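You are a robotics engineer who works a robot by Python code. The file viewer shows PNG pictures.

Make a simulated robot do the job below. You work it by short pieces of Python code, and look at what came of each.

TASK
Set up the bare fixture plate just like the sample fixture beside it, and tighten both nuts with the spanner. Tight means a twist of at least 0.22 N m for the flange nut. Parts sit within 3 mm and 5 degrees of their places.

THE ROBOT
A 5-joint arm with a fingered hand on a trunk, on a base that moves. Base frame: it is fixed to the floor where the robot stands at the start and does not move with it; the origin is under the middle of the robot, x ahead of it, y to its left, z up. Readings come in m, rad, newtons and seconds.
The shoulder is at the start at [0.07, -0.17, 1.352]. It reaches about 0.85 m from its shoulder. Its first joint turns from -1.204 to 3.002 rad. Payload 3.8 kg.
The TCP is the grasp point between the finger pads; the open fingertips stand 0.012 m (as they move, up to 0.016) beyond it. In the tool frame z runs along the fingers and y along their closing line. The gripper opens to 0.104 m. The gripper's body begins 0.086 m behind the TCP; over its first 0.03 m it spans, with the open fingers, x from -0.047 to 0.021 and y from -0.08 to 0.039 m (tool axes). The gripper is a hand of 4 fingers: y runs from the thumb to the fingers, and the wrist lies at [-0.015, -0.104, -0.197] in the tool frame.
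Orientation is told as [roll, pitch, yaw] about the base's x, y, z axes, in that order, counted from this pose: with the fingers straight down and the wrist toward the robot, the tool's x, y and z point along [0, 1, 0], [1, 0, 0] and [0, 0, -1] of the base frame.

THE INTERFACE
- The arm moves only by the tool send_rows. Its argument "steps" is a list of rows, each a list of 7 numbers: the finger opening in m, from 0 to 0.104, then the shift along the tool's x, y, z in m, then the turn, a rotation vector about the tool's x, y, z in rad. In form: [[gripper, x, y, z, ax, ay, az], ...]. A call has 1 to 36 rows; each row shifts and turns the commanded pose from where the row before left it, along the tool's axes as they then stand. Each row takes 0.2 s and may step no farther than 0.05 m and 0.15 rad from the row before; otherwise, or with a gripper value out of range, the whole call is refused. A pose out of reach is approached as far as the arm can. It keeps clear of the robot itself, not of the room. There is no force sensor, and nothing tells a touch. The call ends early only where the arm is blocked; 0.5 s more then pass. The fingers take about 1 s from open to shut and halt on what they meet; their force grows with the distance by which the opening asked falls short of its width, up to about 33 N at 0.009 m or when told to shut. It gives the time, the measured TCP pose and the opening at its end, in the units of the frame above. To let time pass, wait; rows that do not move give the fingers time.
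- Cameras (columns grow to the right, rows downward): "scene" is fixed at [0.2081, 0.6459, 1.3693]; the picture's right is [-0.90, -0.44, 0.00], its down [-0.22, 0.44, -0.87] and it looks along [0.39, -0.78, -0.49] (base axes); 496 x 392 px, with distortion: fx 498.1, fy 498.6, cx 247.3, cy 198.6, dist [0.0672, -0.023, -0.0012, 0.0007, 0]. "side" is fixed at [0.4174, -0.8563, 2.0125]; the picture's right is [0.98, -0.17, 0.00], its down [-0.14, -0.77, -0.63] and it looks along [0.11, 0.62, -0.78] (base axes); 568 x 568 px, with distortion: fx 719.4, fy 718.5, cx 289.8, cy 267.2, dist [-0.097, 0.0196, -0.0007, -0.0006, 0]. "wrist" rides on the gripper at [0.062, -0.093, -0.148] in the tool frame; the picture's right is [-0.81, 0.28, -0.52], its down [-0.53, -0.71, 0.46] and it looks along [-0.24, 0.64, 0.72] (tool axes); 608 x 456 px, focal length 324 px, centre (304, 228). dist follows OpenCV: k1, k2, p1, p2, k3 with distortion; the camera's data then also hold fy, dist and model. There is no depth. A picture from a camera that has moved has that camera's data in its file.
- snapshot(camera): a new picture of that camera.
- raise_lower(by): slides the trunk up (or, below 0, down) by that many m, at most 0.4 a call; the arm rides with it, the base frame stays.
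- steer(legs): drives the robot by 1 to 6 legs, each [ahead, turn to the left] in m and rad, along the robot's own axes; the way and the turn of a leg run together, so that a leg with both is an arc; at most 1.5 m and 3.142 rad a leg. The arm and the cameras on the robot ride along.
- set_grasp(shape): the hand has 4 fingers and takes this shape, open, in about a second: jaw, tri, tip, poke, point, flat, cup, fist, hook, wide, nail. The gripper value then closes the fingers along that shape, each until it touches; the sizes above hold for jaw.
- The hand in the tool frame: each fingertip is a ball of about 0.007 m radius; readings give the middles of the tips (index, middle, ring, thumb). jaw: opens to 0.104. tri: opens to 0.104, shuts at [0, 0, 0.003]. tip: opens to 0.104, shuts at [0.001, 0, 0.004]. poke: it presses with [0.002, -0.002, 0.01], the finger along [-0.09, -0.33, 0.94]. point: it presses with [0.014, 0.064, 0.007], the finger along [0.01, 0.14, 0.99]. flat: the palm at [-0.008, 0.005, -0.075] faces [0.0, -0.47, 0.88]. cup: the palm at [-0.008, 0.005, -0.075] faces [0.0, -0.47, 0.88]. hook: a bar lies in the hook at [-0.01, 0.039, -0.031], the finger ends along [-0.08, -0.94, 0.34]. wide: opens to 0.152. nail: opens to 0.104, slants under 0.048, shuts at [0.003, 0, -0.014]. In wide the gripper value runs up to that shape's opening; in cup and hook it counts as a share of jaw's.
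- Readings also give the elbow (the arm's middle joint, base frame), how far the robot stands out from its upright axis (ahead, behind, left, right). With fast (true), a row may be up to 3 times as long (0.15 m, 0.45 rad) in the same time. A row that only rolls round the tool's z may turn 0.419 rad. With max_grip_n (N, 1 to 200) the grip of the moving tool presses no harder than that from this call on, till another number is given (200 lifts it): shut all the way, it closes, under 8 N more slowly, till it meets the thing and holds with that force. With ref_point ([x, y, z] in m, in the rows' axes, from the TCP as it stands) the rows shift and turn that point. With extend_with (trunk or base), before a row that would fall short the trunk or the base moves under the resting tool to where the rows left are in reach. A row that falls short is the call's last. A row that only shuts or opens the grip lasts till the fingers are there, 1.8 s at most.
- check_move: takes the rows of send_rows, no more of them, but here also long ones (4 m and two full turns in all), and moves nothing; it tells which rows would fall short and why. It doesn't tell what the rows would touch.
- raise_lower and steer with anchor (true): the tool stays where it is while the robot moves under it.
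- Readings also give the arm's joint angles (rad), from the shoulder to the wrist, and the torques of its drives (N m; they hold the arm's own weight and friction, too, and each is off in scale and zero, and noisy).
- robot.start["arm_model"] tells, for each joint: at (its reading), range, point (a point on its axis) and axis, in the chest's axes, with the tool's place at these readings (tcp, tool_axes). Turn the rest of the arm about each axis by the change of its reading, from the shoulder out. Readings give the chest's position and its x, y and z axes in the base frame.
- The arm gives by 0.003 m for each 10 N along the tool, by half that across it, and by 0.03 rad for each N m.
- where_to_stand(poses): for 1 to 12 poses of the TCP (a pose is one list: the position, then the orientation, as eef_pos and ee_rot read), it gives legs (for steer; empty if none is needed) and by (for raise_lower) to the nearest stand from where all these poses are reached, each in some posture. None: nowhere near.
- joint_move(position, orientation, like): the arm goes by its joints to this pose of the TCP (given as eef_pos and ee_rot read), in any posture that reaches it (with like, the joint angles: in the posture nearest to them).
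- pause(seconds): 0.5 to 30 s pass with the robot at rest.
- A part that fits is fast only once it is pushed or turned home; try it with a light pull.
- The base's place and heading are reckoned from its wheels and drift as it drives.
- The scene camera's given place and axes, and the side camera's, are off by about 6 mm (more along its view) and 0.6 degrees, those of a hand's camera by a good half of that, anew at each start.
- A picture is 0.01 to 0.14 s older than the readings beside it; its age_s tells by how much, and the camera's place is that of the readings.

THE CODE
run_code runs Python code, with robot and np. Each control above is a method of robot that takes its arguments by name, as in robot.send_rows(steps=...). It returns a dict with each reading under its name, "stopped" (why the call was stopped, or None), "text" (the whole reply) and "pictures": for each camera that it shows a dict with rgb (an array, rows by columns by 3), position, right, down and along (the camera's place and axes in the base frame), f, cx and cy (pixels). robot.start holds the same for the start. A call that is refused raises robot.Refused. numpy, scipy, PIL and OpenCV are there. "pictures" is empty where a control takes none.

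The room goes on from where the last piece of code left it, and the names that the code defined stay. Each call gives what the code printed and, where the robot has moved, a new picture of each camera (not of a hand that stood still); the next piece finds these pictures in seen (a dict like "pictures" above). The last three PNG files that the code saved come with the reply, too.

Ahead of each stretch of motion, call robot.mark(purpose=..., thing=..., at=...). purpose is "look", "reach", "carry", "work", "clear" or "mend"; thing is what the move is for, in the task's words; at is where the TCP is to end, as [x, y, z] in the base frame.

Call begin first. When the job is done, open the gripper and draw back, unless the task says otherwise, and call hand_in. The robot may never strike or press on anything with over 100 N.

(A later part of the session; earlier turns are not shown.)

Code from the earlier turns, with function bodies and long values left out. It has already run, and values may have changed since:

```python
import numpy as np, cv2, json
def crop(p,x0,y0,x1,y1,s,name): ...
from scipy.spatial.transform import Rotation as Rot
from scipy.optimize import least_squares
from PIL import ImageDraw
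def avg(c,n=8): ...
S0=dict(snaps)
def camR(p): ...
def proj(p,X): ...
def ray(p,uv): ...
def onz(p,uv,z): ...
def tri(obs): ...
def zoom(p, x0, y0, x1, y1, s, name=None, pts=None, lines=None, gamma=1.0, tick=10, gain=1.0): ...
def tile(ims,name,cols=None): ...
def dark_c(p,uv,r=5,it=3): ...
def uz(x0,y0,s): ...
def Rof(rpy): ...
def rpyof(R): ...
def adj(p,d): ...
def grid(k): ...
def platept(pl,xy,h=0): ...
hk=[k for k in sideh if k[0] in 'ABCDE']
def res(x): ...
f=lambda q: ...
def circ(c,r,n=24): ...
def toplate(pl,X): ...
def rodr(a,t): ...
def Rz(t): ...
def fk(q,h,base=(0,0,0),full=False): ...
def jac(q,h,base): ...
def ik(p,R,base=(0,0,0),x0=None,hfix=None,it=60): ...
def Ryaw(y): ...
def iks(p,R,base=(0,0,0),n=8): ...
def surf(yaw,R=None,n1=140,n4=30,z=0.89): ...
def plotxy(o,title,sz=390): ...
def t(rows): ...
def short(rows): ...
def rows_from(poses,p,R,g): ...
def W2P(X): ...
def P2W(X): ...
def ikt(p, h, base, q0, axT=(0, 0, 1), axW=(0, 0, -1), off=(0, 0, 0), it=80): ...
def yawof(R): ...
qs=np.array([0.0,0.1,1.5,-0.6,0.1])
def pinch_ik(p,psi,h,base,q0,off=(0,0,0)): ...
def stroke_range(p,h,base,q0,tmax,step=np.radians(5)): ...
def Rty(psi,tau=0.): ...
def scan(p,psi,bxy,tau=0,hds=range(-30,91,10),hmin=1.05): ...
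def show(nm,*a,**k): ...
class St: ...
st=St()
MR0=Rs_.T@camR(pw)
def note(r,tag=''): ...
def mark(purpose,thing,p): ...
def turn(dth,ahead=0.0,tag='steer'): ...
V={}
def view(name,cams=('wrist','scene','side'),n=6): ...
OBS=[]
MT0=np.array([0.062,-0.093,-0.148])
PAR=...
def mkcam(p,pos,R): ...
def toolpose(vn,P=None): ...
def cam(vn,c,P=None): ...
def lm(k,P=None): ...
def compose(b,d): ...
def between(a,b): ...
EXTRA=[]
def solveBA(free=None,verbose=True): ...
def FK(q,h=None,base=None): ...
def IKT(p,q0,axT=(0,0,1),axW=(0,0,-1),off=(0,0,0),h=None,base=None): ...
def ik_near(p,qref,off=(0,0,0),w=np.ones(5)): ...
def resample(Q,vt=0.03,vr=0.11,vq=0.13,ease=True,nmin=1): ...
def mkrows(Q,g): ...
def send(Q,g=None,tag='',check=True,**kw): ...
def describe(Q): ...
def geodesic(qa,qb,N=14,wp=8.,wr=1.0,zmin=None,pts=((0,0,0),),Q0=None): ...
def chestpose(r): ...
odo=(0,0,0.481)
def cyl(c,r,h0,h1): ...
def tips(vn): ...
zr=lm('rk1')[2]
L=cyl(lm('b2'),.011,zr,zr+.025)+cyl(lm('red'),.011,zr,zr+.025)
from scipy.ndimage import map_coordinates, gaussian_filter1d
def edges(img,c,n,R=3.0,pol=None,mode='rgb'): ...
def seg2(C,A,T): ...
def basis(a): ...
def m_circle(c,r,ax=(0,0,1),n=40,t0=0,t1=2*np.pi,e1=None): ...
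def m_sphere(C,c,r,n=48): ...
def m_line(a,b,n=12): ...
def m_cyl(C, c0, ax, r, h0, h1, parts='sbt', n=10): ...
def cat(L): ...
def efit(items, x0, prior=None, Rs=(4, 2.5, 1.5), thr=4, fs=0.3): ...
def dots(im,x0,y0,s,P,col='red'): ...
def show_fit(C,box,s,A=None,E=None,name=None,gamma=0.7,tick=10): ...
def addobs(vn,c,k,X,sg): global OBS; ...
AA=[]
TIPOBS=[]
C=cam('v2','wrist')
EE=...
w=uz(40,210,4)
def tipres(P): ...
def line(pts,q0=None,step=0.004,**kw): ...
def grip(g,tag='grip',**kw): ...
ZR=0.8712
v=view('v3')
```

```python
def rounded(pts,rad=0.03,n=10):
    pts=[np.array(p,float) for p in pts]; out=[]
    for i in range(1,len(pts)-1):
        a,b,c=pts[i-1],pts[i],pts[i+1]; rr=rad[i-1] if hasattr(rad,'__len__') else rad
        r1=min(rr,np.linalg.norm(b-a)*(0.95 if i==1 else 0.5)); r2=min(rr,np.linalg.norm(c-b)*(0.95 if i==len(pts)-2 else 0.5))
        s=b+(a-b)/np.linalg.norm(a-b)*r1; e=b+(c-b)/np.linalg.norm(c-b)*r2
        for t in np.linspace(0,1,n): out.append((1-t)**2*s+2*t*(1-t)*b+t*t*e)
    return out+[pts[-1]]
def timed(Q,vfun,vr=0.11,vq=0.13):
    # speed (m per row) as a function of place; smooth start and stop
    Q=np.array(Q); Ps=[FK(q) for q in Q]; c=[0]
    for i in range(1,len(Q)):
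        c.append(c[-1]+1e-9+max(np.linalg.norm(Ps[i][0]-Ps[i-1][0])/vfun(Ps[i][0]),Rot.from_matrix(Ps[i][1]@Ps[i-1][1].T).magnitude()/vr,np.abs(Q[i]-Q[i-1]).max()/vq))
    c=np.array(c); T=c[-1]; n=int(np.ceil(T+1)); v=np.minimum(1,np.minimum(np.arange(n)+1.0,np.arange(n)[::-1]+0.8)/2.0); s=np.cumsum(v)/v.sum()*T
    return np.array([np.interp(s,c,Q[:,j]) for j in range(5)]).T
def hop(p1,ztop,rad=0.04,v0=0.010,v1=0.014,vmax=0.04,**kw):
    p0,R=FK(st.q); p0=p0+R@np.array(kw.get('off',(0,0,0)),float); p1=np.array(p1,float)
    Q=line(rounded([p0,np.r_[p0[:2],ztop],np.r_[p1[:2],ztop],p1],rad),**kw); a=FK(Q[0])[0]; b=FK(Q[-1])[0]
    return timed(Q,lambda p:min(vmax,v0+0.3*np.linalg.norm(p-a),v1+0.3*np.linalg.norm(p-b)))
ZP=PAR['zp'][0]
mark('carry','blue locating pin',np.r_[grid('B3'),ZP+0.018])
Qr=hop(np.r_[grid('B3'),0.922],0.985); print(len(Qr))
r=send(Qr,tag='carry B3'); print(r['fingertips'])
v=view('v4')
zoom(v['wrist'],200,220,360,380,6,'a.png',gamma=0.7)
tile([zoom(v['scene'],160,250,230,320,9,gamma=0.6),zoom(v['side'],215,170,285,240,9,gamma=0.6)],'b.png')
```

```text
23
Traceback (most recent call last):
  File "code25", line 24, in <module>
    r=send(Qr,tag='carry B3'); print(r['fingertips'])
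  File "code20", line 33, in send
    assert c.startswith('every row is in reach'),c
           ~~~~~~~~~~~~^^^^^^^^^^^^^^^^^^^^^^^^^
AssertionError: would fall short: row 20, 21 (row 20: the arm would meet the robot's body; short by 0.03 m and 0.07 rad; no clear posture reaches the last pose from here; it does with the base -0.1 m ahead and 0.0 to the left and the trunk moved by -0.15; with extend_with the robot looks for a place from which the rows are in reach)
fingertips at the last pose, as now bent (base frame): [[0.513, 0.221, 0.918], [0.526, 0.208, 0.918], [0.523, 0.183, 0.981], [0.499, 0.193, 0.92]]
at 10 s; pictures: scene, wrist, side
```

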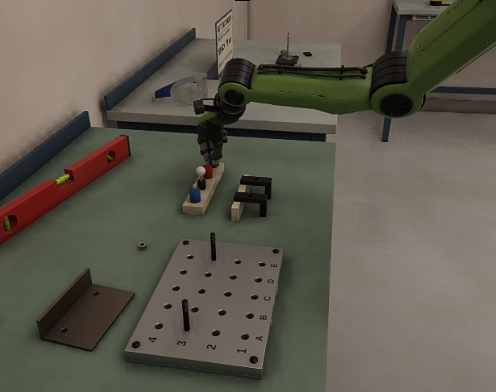

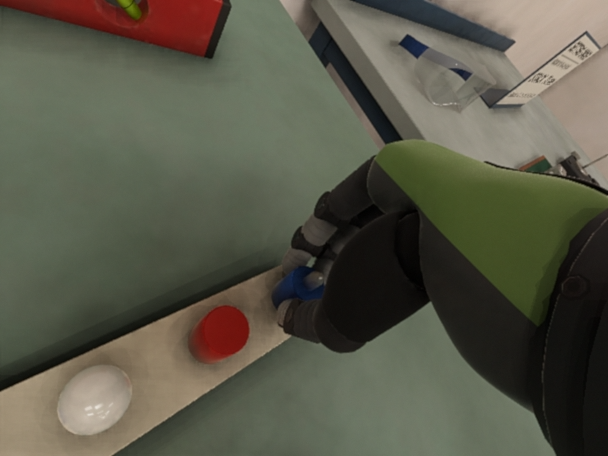

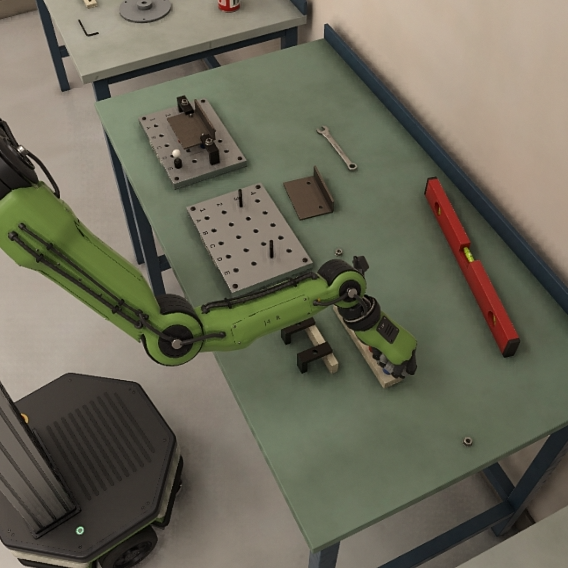

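```python
describe(Qr[-7:])
def ok(Q):
    Q=np.atleast_2d(Q)
    if len(Q)>36: Q=Q[np.linspace(0,len(Q)-1,36).round().astype(int)]
    return robot.check_move(steps=mkrows(Q,st.g))['text'].split('\n')[0]
def okq(q,via=None):
    Q=[st.q+((q if via is None else via)-st.q)*s for s in np.linspace(0,1,13)[1:]]
    if via is not None: Q+=[via+(q-via)*s for s in np.linspace(0,1,7)[1:]]
    return ok(Q)
for q1 in [-0.1,0.1,0.3,0.5,0.8]:
    s=''
    for q2 in [-0.1,-0.15,-0.17,-0.19,-0.21,-0.25,-0.3]:
        s+=' %.2f:%s'%(q2,'ok' if okq(np.array([q1,q2,1.8,-1.4,-0.3]),np.array([q1,0.1,1.8,-1.4,0])).startswith('every') else 'NO')
    print(q1,s)
for k in ['B3','C2','D3','E1']:
    print(k,[IKT(np.r_[grid(k),z],qs)[:2].round(3) for z in [0.888,0.922,0.95,0.985]])
```

```text
[ 0.29 -0.03  1.92 -1.57 -0.05] [ 0.095 -0.124  0.985] yaw 14 tilt 0.0
[ 0.3  -0.1   1.9  -1.57 -0.16] [ 0.089 -0.094  0.985] yaw 20 tilt 0.0
[ 0.31 -0.17  1.87 -1.56 -0.27] [ 0.084 -0.065  0.983] yaw 26 tilt 0.0
[ 0.29 -0.21  1.82 -1.5  -0.34] [ 0.081 -0.043  0.965] yaw 30 tilt 0.0
[ 0.27 -0.21  1.77 -1.42 -0.34] [ 0.08  -0.04   0.943] yaw 30 tilt 0.0
[ 0.25 -0.21  1.74 -1.37 -0.34] [ 0.08  -0.04   0.928] yaw 30 tilt 0.0
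[ 0.24 -0.21  1.72 -1.35 -0.34] [ 0.08  -0.04   0.922] yaw 29 tilt 0.0
-0.1  -0.10:ok -0.15:ok -0.17:ok -0.19:NO -0.21:NO -0.25:NO -0.30:NO
0.1  -0.10:ok -0.15:ok -0.17:ok -0.19:NO -0.21:NO -0.25:NO -0.30:NO
0.3  -0.10:ok -0.15:ok -0.17:ok -0.19:NO -0.21:NO -0.25:NO -0.30:NO
0.5  -0.10:ok -0.15:ok -0.17:ok -0.19:ok -0.21:ok -0.25:NO -0.30:NO
0.8  -0.10:ok -0.15:ok -0.17:ok -0.19:ok -0.21:ok -0.25:ok -0.30:ok
B3 [array([ 0.218, -0.198]), array([ 0.245, -0.207]), array([ 0.275, -0.214]), array([ 0.322, -0.222])]
C2 [array([ 0.072, -0.155]), array([ 0.103, -0.163]), array([ 0.137, -0.169]), array([ 0.192, -0.175])]
D3 [array([ 0.152, -0.045]), array([ 0.18 , -0.047]), array([ 0.211, -0.049]), array([ 0.261, -0.05 ])]
E1 [array([-0.1  ,  0.009]), array([-0.067,  0.01 ]), array([-0.029,  0.01 ]), array([0.033, 0.01 ])]
at 10 s; pictures: scene, wrist, side
```

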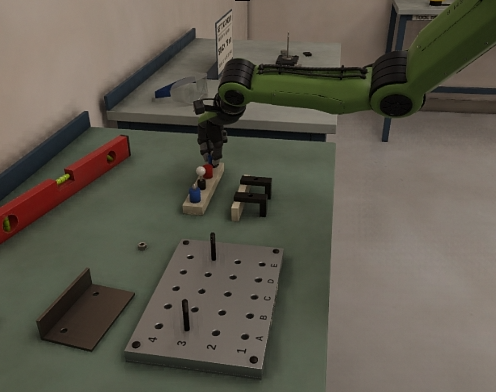

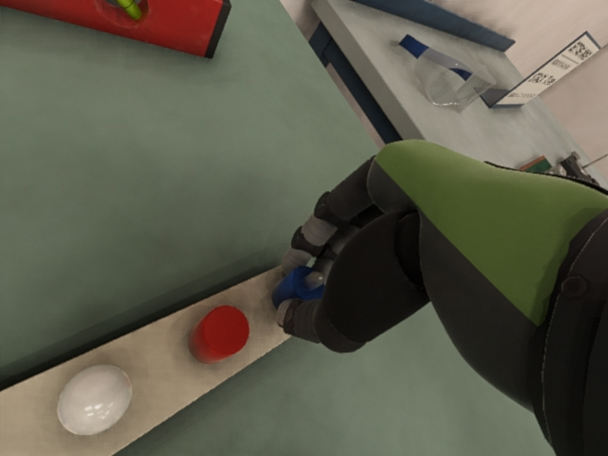

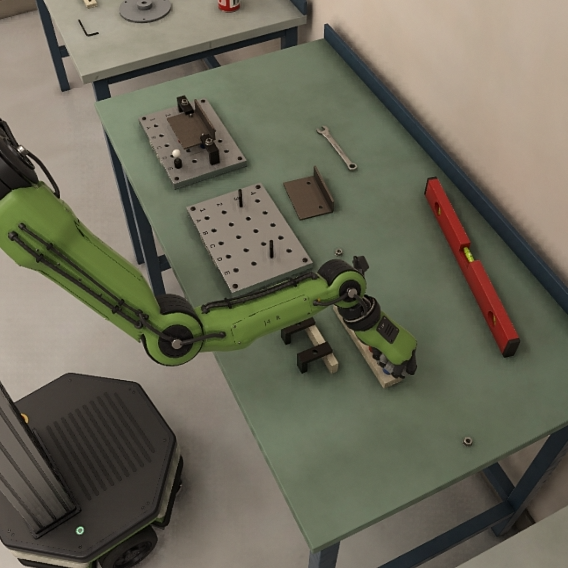

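```python
mark('carry','blue locating pin',np.r_[grid('D3'),ZP+0.018])
Qr=hop(np.r_[grid('D3'),0.922],0.985,rad=0.035); print(len(Qr)); describe(Qr[-8:])
r=send(Qr,tag='carry D3'); print(r['fingertips'])
v=view('v4')
zoom(v['wrist'],200,220,360,380,6,'a.png',gamma=0.7)
tile([zoom(v['scene'],175,215,245,285,9,gamma=0.6),zoom(v['side'],225,195,295,265,9,gamma=0.6)],'b.png')
```

```text
21
[ 0.26  0.2   1.95 -1.59  0.33] [ 0.102 -0.224  0.985] yaw -7 tilt 0.0
[ 0.26  0.14  1.97 -1.59  0.22] [ 0.096 -0.196  0.985] yaw -1 tilt 0.0
[ 0.26  0.07  1.97 -1.59  0.11] [ 0.09  -0.168  0.985] yaw 5 tilt 0.0
[ 0.26 -0.    1.97 -1.58  0.  ] [ 0.084 -0.14   0.983] yaw 11 tilt 0.0
[ 0.23 -0.05  1.93 -1.51 -0.07] [ 0.08  -0.122  0.964] yaw 15 tilt 0.0
[ 0.2  -0.05  1.88 -1.44 -0.08] [ 0.08  -0.12   0.942] yaw 15 tilt 0.0
[ 0.19 -0.05  1.85 -1.39 -0.08] [ 0.08  -0.12   0.927] yaw 15 tilt 0.0
[ 0.18 -0.05  1.84 -1.37 -0.08] [ 0.08  -0.12   0.922] yaw 15 tilt 0.0
[carry D3] t=14.3 stop=None eef=[0.5345, 0.127, 0.9212] open=0.0154 dq=[-0.0017 -0.      0.0008  0.0011 -0.0033] chest=[-0.0001, -0.0007, 1.352] odo=[0.0003, -0.0023, 0.478]
[[0.0089, 0.0123, 0.0043], [-0.009, 0.0133, 0.0036], [-0.0246, -0.0043, -0.0661], [0.0003, -0.0155, 0.0027]]
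at 14 s; pictures: scene, wrist, side, a.png, b.png
```

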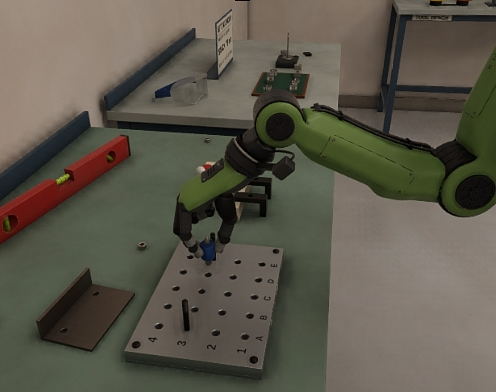

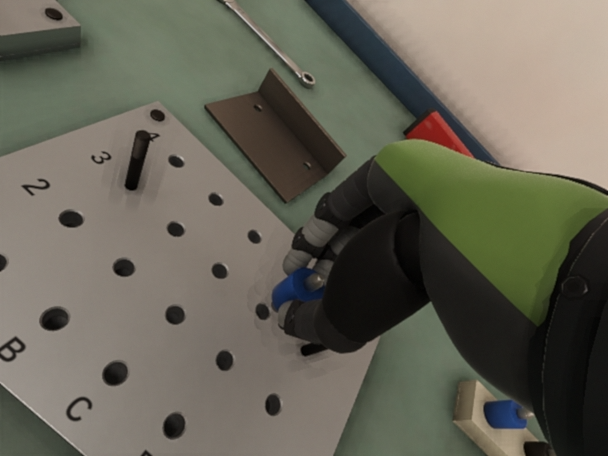

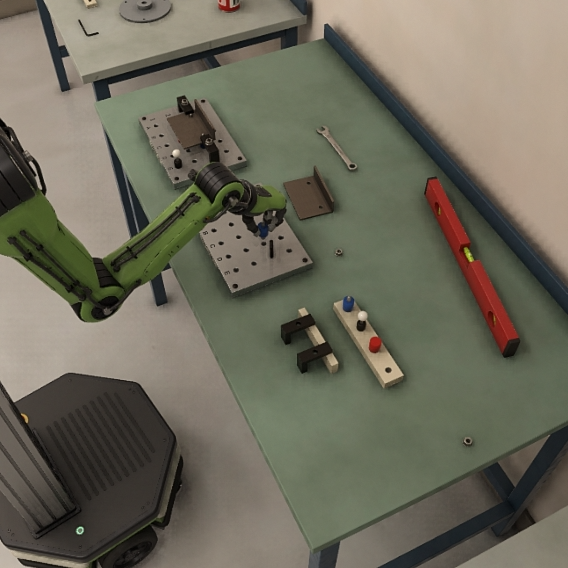

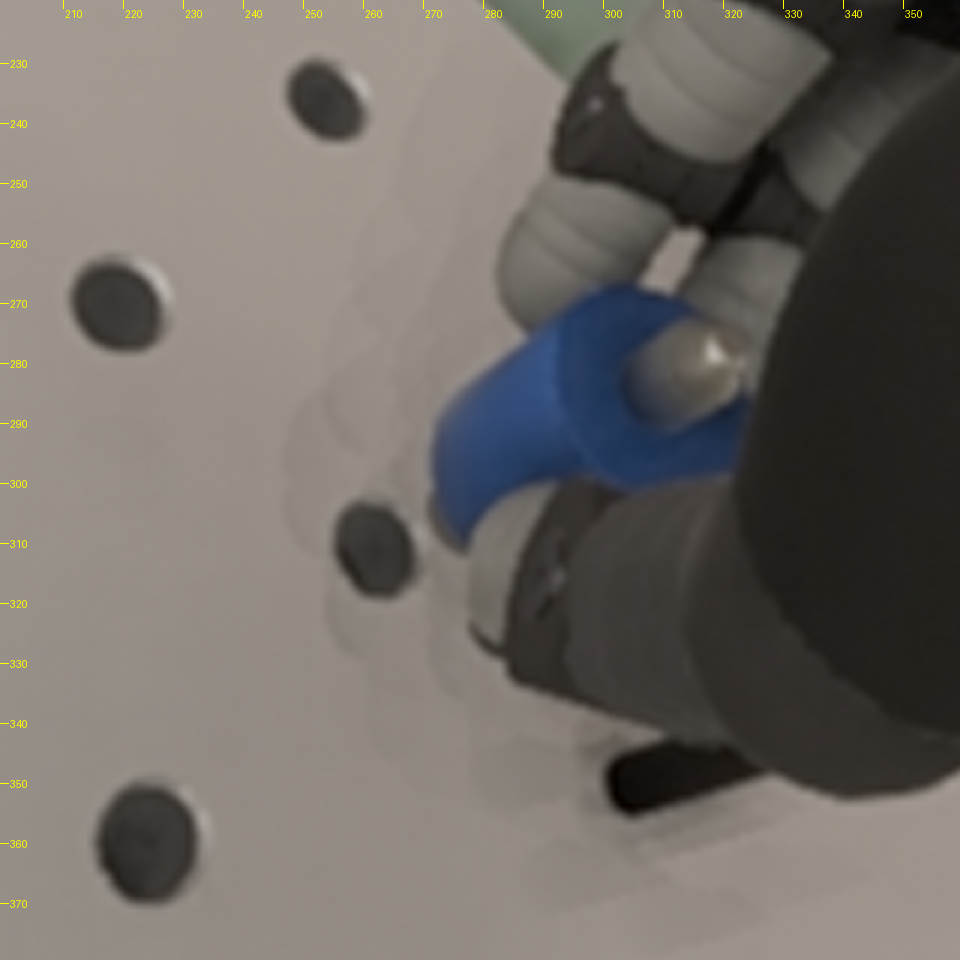

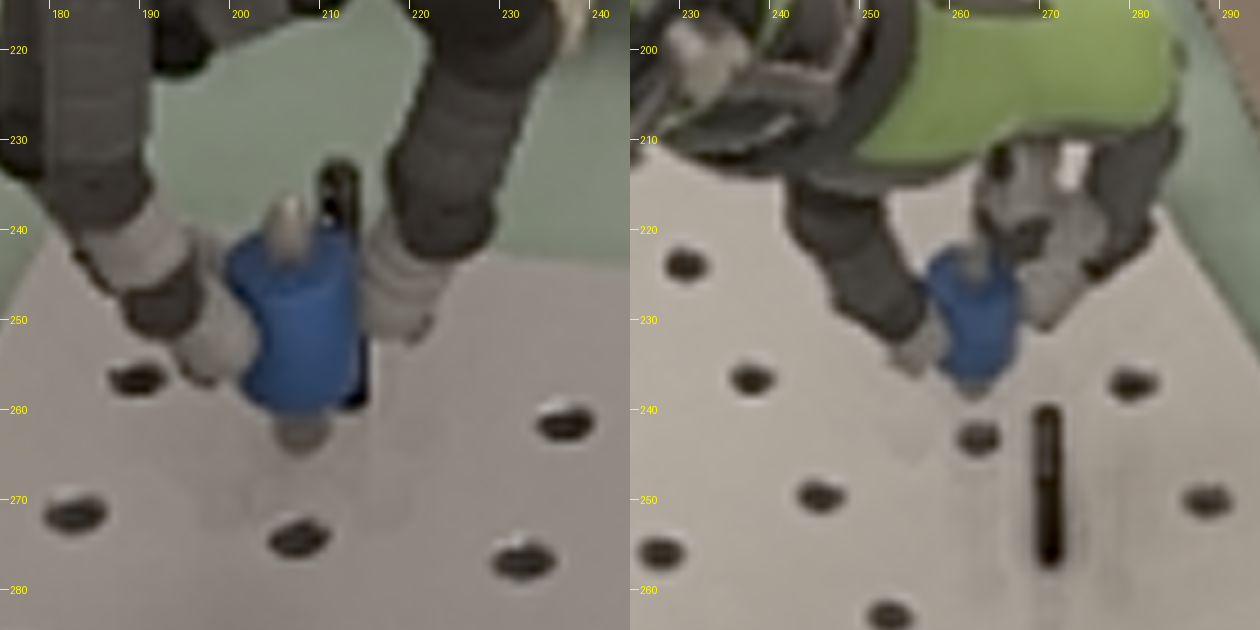

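```python
C=cam('v4','wrist')
ks=[k for k in hk if k not in('E4','A1','E1')]
tile([zoom(v['wrist'],int(u)-20,int(w_)-20,int(u)+20,int(w_)+20,8,gamma=0.6,lines=[proj(C,circ(lm(k),0.0055))]) for k in ['B1','C1','D1','A2','B2','C2','D2','E2','B3','C3','A4','C4'] for u,w_ in proj(C,lm(k))],'a.png',4)
zoom(v['wrist'],110,115,170,205,11,'b.png',gamma=0.5)
```

```text
at 14 s; pictures: a.png, b.png
```

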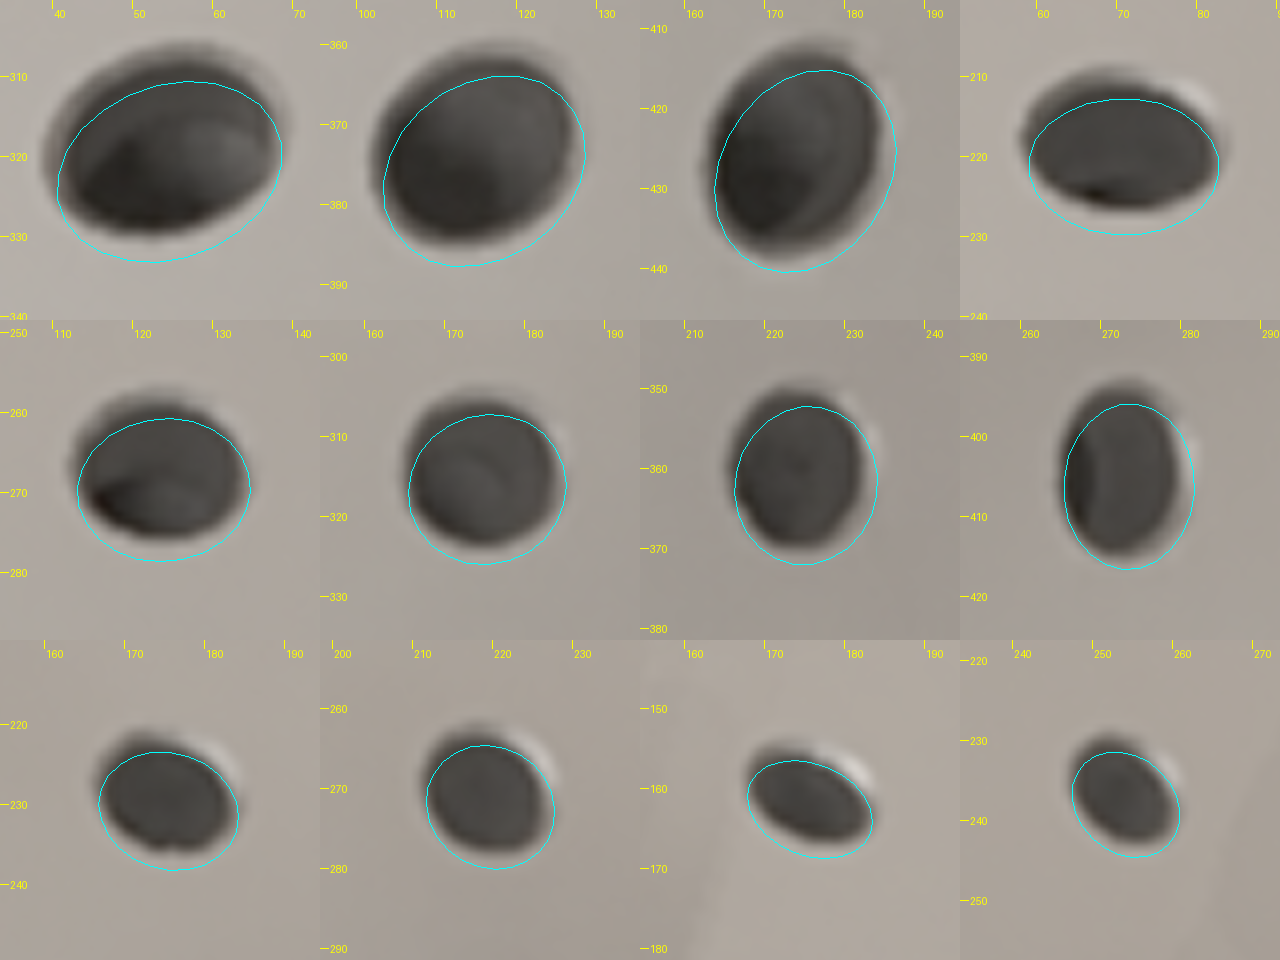

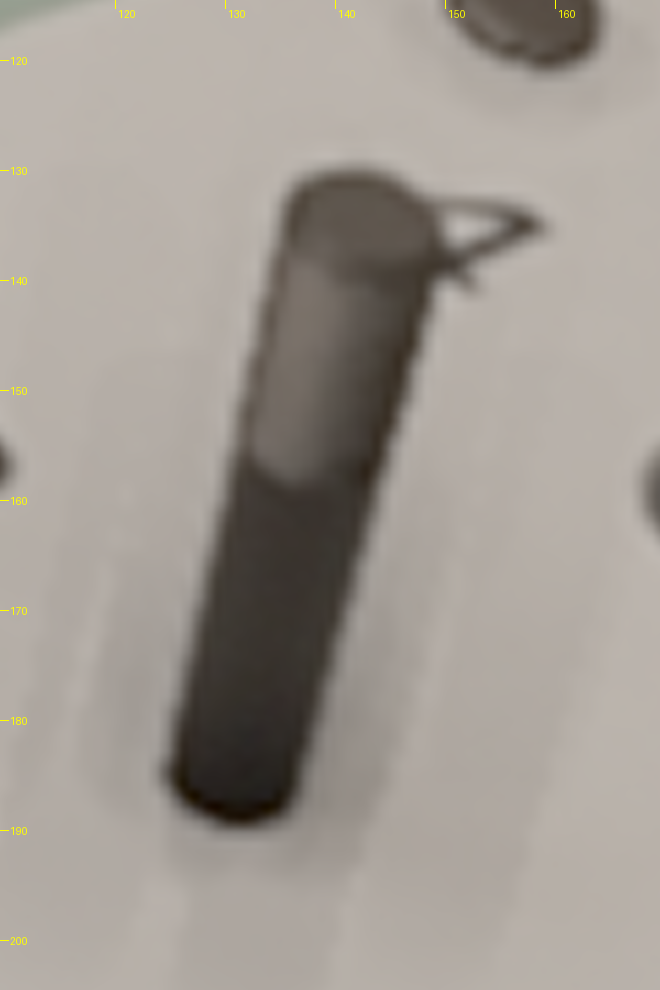

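```python
def fit_holes(vn,ks,c='wrist',Rs=(5,2.5,1.5),r=0.0053,show=None):
    C=cam(vn,c); ims=[]; out={}
    g=np.asarray(C['rgb']).mean(2)
    for k in ks:
        X=lm(k); u,w_=proj(C,X)[0]
        if not(14<u<g.shape[1]-14 and 14<w_<g.shape[0]-14): continue
        mod=lambda x,C:m_circle([x[0],x[1],X[2]],x[2],n=36)
        x=efit([(C,mod,None)],np.r_[X[:2],r],[.004,.004,.0003],Rs=Rs,fs=0.4)
        A=mod(x,C)[0]; cc=proj(C,A); ctr=cc.mean(0); ins=map_coordinates(g,(ctr+(cc-ctr)*0.55).T[::-1],order=1); outs=map_coordinates(g,(ctr+(cc-ctr)*1.45).T[::-1],order=1)
        good=efit.res<0.3 and abs(x[2]-r)<0.0005 and np.percentile(outs,10)>1.35*np.percentile(ins,90)
        out[k]=(np.round((x[:2]-X[:2])*1000,2),round(x[2]*1000,2),round(efit.res,2),good)
        if good: addobs(vn,c,k,np.r_[x[:2],X[2]],0.25)
        if show: ims.append(show_fit(C,(int(u)-18,int(w_)-18,int(u)+18,int(w_)+18),6,A))
    if show: tile(ims,show,6)
    return out
o=fit_holes('v4',['B1','C1','D1','A2','B2','C2','D2','E2','B3','C3','D3','A4','B4','C4'])
for k in o: print(k,o[k])
w=uz(110,115,11); OBS.append(('v4','wrist','stA',w(363,215),0.5))
sd=solveBA(); print(PAR['Dv4'],PAR['Dv2'],toolpose('v4')[0],lm('stA'))
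def pinmodel(kind):
    # x: centre of the body's underside, two tilts
    def ax(x): a=np.array([x[3],x[4],1.]); return a/np.linalg.norm(a)
    return ax
def axof(x): a=np.array([x[3],x[4],1.]); return a/np.linalg.norm(a)
def colmask(C,test,grow=1.5):
    from scipy.ndimage import distance_transform_edt
    d=distance_transform_edt(~test(np.asarray(C['rgb']).astype(float)))
    return lambda c: map_coordinates(d,c.T[::-1],order=1,mode='nearest')<grow
isblue=lambda a:(a[...,2]>1.25*a[...,0])&(a[...,2]>25)
isred=lambda a:(a[...,0]>1.8*a[...,1])&(a[...,0]>35)
p,R=toolpose('v4'); x0=np.r_[p+R@[-0.0005,-0.0005,0.018],0,0]
Cw,Cc4,Cs4=cam('v4','wrist'),cam('v4','scene'),cam('v4','side')
body=lambda x,C:m_cyl(C,x[:3],axof(x),0.0105,0,0.025,'sbt')
bodyT=lambda x,C:m_cyl(C,x[:3],axof(x),0.0105,0,0.025,'sbT')
shank=lambda x,C:m_cyl(C,x[:3],axof(x),x[5],-x[6],-x[6]+0.005,'sb',n=5)
x0=np.r_[x0,0.0045,0.014]
x=efit([(Cw,bodyT,colmask(Cw,isblue,2.5)),(Cc4,body,colmask(Cc4,isblue)),(Cs4,body,colmask(Cs4,isblue)),(Cc4,shank,None)],x0,[.002,.002,.002,.05,.05,.001,.003],Rs=(2.5,1.5,1.2))
print(x,efit.res,'in tool',R.T@(x[:3]-p),R.T@axof(x))
E=efit.E
tile([show_fit(Cw,(260,255,340,335),7,np.r_[bodyT(x,Cw)[0],shank(x,Cw)[0]],E[0]),show_fit(Cc4,(187,232,227,272),14,np.r_[body(x,Cc4)[0],shank(x,Cc4)[0]],np.r_[E[1],E[3]]),show_fit(Cs4,(243,210,283,250),14,np.r_[body(x,Cs4)[0],shank(x,Cs4)[0]],E[2])],'a.png')
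```

```text
B1 (array([0.72, 1.74]), np.float64(5.7), np.float64(0.19), np.True_)
C1 (array([0.43, 1.46]), np.float64(5.57), np.float64(0.22), np.True_)
D1 (array([0.26, 1.4 ]), np.float64(5.52), np.float64(0.23), np.True_)
A2 (array([0.8 , 1.54]), np.float64(5.48), np.float64(0.33), np.False_)
B2 (array([0.71, 1.34]), np.float64(5.43), np.float64(0.25), np.True_)
C2 (array([0.5 , 1.13]), np.float64(5.4), np.float64(0.21), np.True_)
D2 (array([0.34, 1.33]), np.float64(5.37), np.float64(0.19), np.True_)
E2 (array([0.16, 1.22]), np.float64(5.38), np.float64(0.32), np.False_)
B3 (array([0.67, 1.14]), np.float64(5.28), np.float64(0.22), np.True_)
C3 (array([0.43, 1.23]), np.float64(5.26), np.float64(0.17), np.True_)
D3 (array([0.34, 1.09]), np.float64(5.3), np.float64(0.3), np.True_)
A4 (array([0.78, 1.  ]), np.float64(5.22), np.float64(0.26), np.True_)
B4 (array([0.85, 1.17]), np.float64(5.27), np.float64(0.19), np.True_)
C4 (array([0.83, 1.06]), np.float64(5.44), np.float64(0.22), np.True_)
chi2 65.7 352 {('v0', 'side'): 0.43, ('v0', 'scene'): 0.42, ('v0', 'wrist'): 0.4, ('v1', 'wrist'): 0.41, ('v2', 'wrist'): 0.11, ('v4', 'wrist'): 0.57}
mount [-0.0002 -0.0003 -0.0005  0.0007 -0.0001 -0.0004] qoff [-0.0005  0.0007 -0.0006 -0.0005 -0.0005] hoff [0.] zp [0.8705] stand [-0.4672 -0.0896  0.1892]
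[ 0.0001 -0.0003 -0.0001 -0.0003 -0.0004  0.0018] [-0.      0.0002 -0.      0.0001  0.0001 -0.0004] [ 0.0799 -0.1211  0.922 ] [ 0.08   -0.0002  0.9219]
[ 0.0791 -0.1213  0.9045  0.0167  0.0124  0.0049  0.0126] 0.16818534710729327 in tool [ 0.     -0.0009  0.0174] [ 0.0068  0.0197 -0.9998]
at 14 s; pictures: a.png
```

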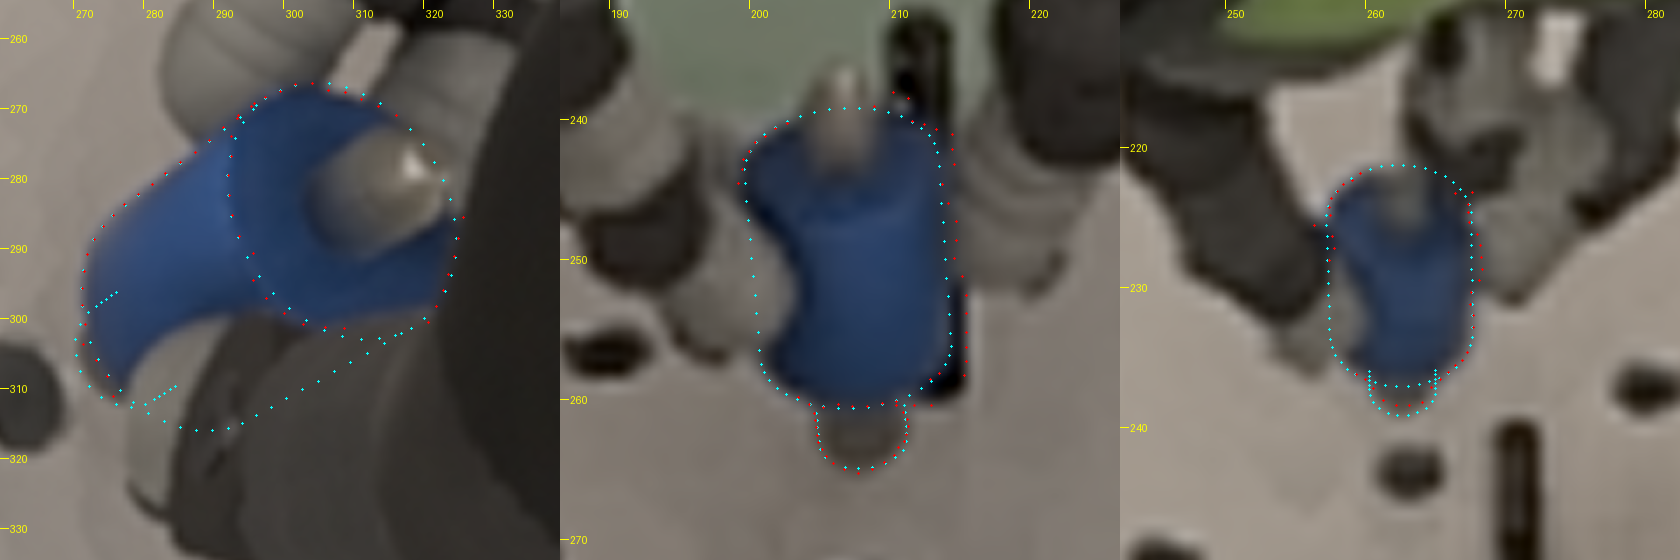

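```python
ZT=0.8712  # plate top
def insert_pin(x,k,over=0.0007):
    p,R=FK(st.q); a=axof(x); off=R.T@(x[:3]-p); aT=-R.T@a
    tgt=np.r_[grid(k),ZT-over]; z0=x[2]; Q=[st.q.copy()]; zs=np.linspace(z0,tgt[2],40)[1:]
    for z in zs:
        s=min(1,(z0-z)/max(0.004,z0-(ZT+0.019))); s=s*s*(3-2*s); aw=(1-s)*(-a)+s*np.array([0,0,-1.]); aw/=np.linalg.norm(aw)
        Q.append(IKT(np.r_[x[:2]+(tgt[:2]-x[:2])*s,z],Q[-1],aT,aw,off))
    return timed(Q,lambda p_:0.005)
r=send(insert_pin(x,'D3'),tag='insert D3'); print(r['fingertips'],r['joint torques'])
v=view('v5')
Cw,Cc4,Cs4=cam('v5','wrist'),cam('v5','scene'),cam('v5','side'); xs=np.r_[grid('D3'),ZT,0,0]
tile([show_fit(Cw,(260,255,340,335),7,bodyT(xs,Cw)[0]),show_fit(Cc4,(187,245,227,285),14,body(xs,Cc4)[0]),show_fit(Cs4,(243,215,283,255),14,body(xs,Cs4)[0])],'a.png')
```

```text
[insert D3] t=16.2 stop=None eef=[0.5332, 0.1297, 0.8887] open=0.0154 dq=[ 0.0018  0.0011 -0.0011 -0.0049 -0.0007] chest=[-0.0005, -0.0007, 1.3521] odo=[0.0003, -0.0023, 0.478]
[[0.0089, 0.0123, 0.0043], [-0.009, 0.0133, 0.0036], [-0.0246, -0.0043, -0.0661], [0.0003, -0.0155, 0.0027]] [8.47, -0.32, 0.0, 4.5, 0.11, 0.57, 0.05]
at 16 s; pictures: scene, wrist, side, a.png
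```

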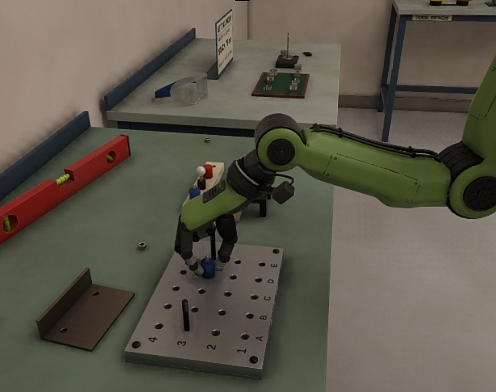

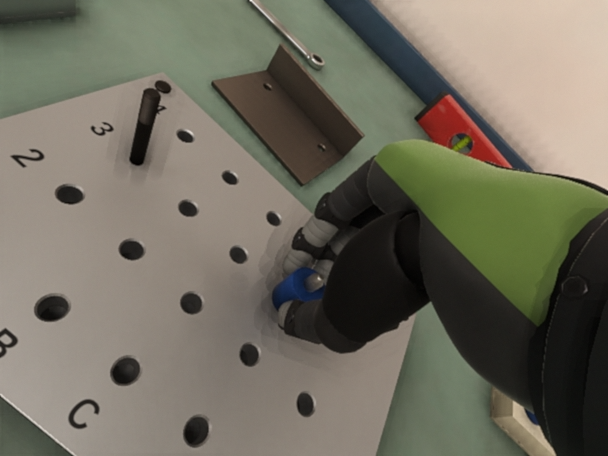

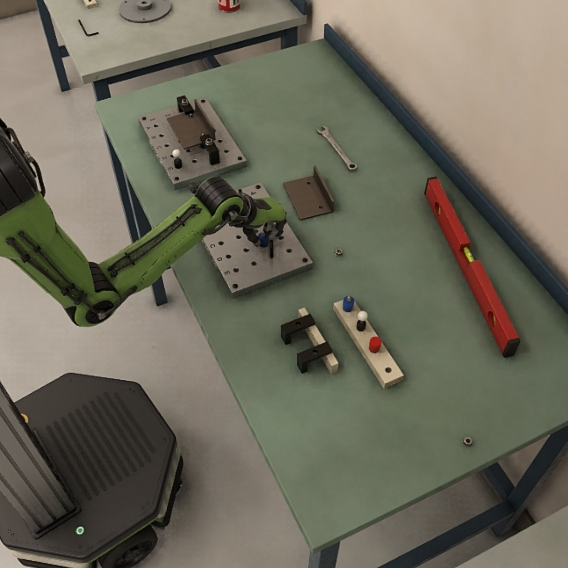

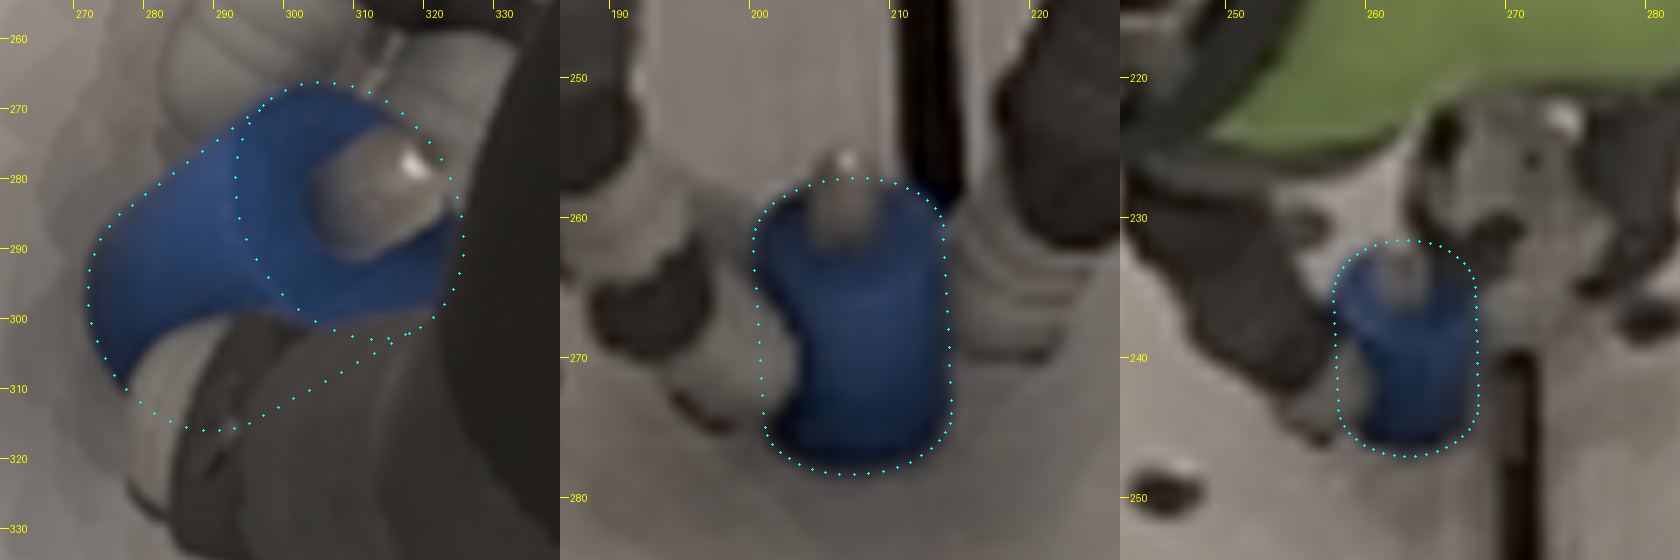

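```python
fit_holes('v5',['B1','C1','D1','A2','B2','C2','D2','E2','B3','C3','A4','B4','C4']); sd=solveBA(); print(PAR['Dv5'],PAR['Dv4'])
def path(pts,rad=0.035,v0=0.010,v1=0.014,vmax=0.04,**kw):
    p0,R=FK(st.q); p0=p0+R@np.array(kw.get('off',(0,0,0)),float)
    Q=line(rounded([p0]+list(pts),rad),**kw); a=FK(Q[0])[0]; b=FK(Q[-1])[0]
    return timed(Q,lambda p:min(vmax,v0+0.3*np.linalg.norm(p-a),v1+0.3*np.linalg.norm(p-b)))
def here(dz=0.,z=None):
    p=FK(st.q)[0].copy(); p[2]=p[2]+dz if z is None else z; return p
mark('clear','blue locating pin',here(z=0.95))
grip(0.040,'open')
pg=np.r_[lm('red')[:2],ZR+0.018]
mark('reach','red rest button',pg)
send(hop(pg,0.958,rad=0.03,v0=0.014,v1=0.01),tag='to red')
v=view('v6',('wrist',))
C=cam('v6','wrist')
show_fit(C,(220,230,360,370),6,bodyT(np.r_[lm('red')[:2],ZR,0,0],C)[0],name='a.png')
```

```text
chi2 75.7 384 {('v0', 'side'): 0.43, ('v0', 'scene'): 0.42, ('v0', 'wrist'): 0.42, ('v1', 'wrist'): 0.41, ('v2', 'wrist'): 0.12, ('v4', 'wrist'): 0.59, ('v5', 'wrist'): 0.49}
mount [-0.0003  0.     -0.0007  0.002   0.0005 -0.0006] qoff [-0.001   0.0004 -0.0002 -0.0013 -0.0002] hoff [0.0001] zp [0.8699] stand [-0.4669 -0.0896  0.1891]
[-0.0001  0.0001  0.0005  0.0007  0.0014 -0.0002] [ 0.0001 -0.0004 -0.0005 -0.0006 -0.0011  0.0018]
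[open] t=17.8 stop=None eef=[0.5339, 0.1283, 0.8875] open=0.0396 dq=[-0.0002  0.0011 -0.0031 -0.0029 -0.0007] chest=[-0.0002, -0.0006, 1.352] odo=[0.0003, -0.0023, 0.478]
[[0.0086, 0.0272, 0.0038], [-0.008, 0.027, 0.0039], [-0.0245, -0.0069, -0.0553], [-0.0013, -0.0277, 0.0026]]
[to red] t=21.9 stop=None eef=[0.7048, -0.1594, 0.8882] open=0.0396 dq=[ 0.0053 -0.001  -0.0088  0.0003 -0.0012] chest=[-0.0001, -0.0008, 1.352] odo=[0.0003, -0.0023, 0.478]
at 22 s; pictures: scene, wrist, side, a.png
```

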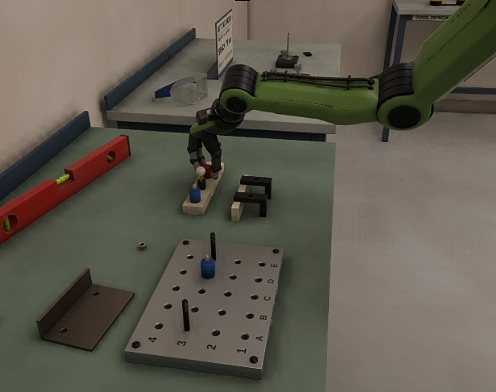

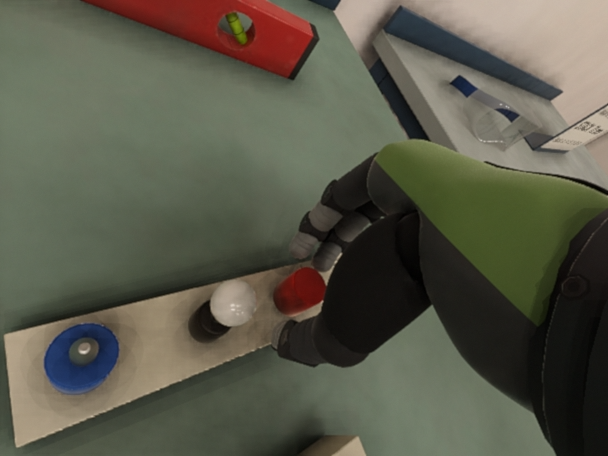

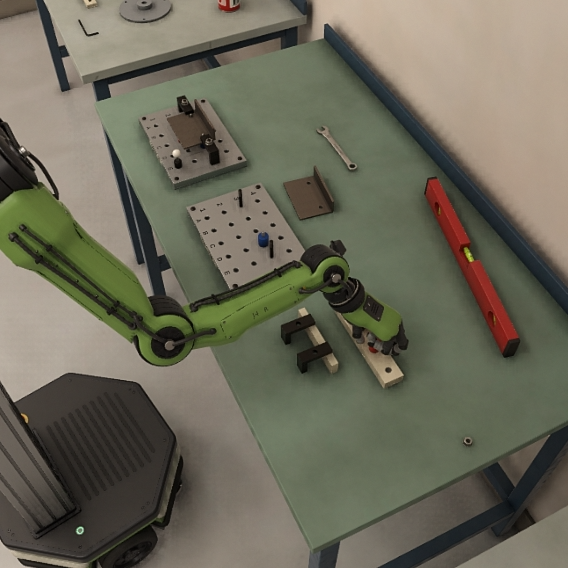

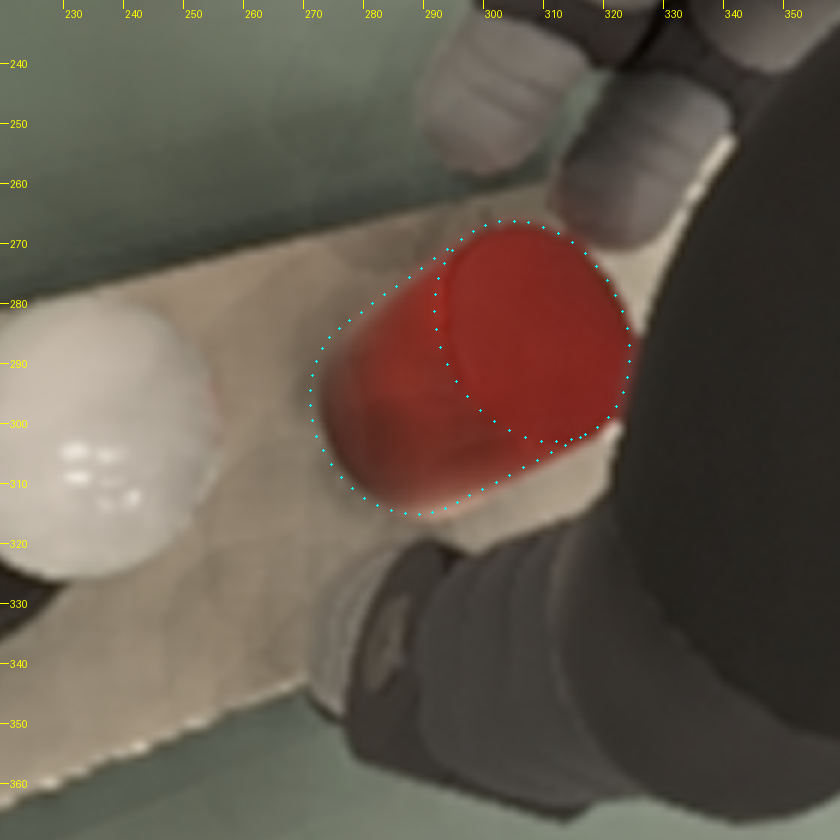

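```python
grip(0.0)
mark('carry','red rest button',np.r_[grid('C2'),ZT+0.018])
p0=here()
Qr=path([np.r_[p0[:2],0.98],[0.05,-0.15,0.975],np.r_[grid('C2'),0.945],np.r_[grid('C2'),0.918]],rad=[0.035,0.03,0.015]); describe(Qr[-8:])
r=send(Qr,tag='carry C2'); print(r['fingertips'])
def measure_pin(vn,test,holes,r=0.0105,hb=0.025,zoff=0.0175,top='T',use=('wrist','scene','side')):
    fit_holes(vn,holes); solveBA(); print(PAR['D'+vn])
    p,R=toolpose(vn); x0=np.r_[p+R@[-0.0003,-0.0007,zoff],0,0]
    Cs_={c:cam(vn,c) for c in ('wrist','scene','side')}
    body=lambda x,C:m_cyl(C,x[:3],axof(x),r,0,hb,'sbt'); bodyT=lambda x,C:m_cyl(C,x[:3],axof(x),r,0,hb,'sb'+top)
    shank=lambda x,C:m_cyl(C,x[:3],axof(x),0.0049,-0.0126,-0.0076,'sb',n=5)
    it=[(Cs_[c],bodyT if c=='wrist' else body,colmask(Cs_[c],test,2.0)) for c in use]+[(Cs_['scene'],shank,None)]
    x=efit(it,x0,[.002,.002,.002,.05,.05],Rs=(2.5,1.5,1.2))
    print('pin',x,efit.res,'in tool',R.T@(x[:3]-p),R.T@axof(x),'tip',x[:3]-0.014*axof(x))
    ims=[]
    for c,hw,s in (('wrist',40,7),('scene',20,14),('side',20,14)):
        C=Cs_[c]; u,w_=proj(C,x[:3]+[0,0,.01])[0].astype(int); ims.append(show_fit(C,(u-hw,w_-hw,u+hw,w_+hw),s,np.r_[bodyT(x,C)[0],shank(x,C)[0]]))
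    tile(ims,'a.png'); return x
v=view('v7')
x=measure_pin('v7',isred,['A1','B1','C1','D1','A2','B2','B3','C3','A4','B4'])
```

```text
[grip] t=24.1 stop=None eef=[0.7046, -0.159, 0.8883] open=0.0143 dq=[ 0.0053 -0.001  -0.0068  0.0003 -0.0002] chest=[-0.0001, -0.0008, 1.352] odo=[0.0003, -0.0023, 0.478]
[[0.0082, 0.0115, 0.0043], [-0.0083, 0.012, 0.0039], [-0.0246, -0.0053, -0.0643], [0.0, -0.018, 0.0035]]
[ 0.17  0.14  2.05 -1.59  0.24] [ 0.069 -0.202  0.976] yaw -2 tilt 0.0
[ 0.16  0.07  2.07 -1.59  0.12] [ 0.059 -0.175  0.975] yaw 4 tilt 0.0
[ 0.15  0.    2.07 -1.57  0.01] [ 0.051 -0.149  0.972] yaw 11 tilt 0.0
[ 0.14 -0.07  2.04 -1.54 -0.11] [ 0.046 -0.121  0.963] yaw 17 tilt 0.0
[ 0.13 -0.13  2.   -1.5  -0.21] [ 0.042 -0.097  0.952] yaw 22 tilt 0.0
[ 0.12 -0.17  1.96 -1.45 -0.27] [ 0.04  -0.081  0.938] yaw 25 tilt 0.0
[ 0.11 -0.17  1.93 -1.4  -0.27] [ 0.04  -0.08   0.923] yaw 24 tilt 0.0
[ 0.1  -0.16  1.91 -1.38 -0.27] [ 0.04  -0.08   0.918] yaw 24 tilt 0.0
[carry C2] t=28.5 stop=None eef=[0.4839, 0.1567, 0.9171] open=0.0137 dq=[ 0.0033 -0.0001 -0.0067  0.0014 -0.0041] chest=[-0.0002, -0.0006, 1.352] odo=[0.0003, -0.0023, 0.478]
[[0.0088, 0.0121, 0.0041], [-0.0083, 0.012, 0.0039], [-0.0248, -0.0045, -0.0652], [0.0, -0.018, 0.0035]]
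chi2 83.9 406 {('v0', 'side'): 0.43, ('v0', 'scene'): 0.42, ('v0', 'wrist'): 0.41, ('v1', 'wrist'): 0.41, ('v2', 'wrist'): 0.11, ('v4', 'wrist'): 0.58, ('v5', 'wrist'): 0.51, ('v7', 'wrist'): 0.41}
mount [-0.0005  0.0001 -0.0005  0.002   0.0003 -0.0014] qoff [-0.0006  0.0004 -0.0004 -0.001  -0.0007] hoff [0.0001] zp [0.87] stand [-0.4669 -0.0891  0.1886]
[ 0.0006  0.0004 -0.0002 -0.0005 -0.0009  0.002 ]
pin [ 0.0405 -0.0797  0.9001  0.0021 -0.0225] 0.16004164427282053 in tool [-0.0002 -0.0005  0.0178] [-0.0225 -0.0063 -0.9997] tip [ 0.0404 -0.0794  0.8861]
at 29 s; pictures: scene, wrist, side, a.png
```

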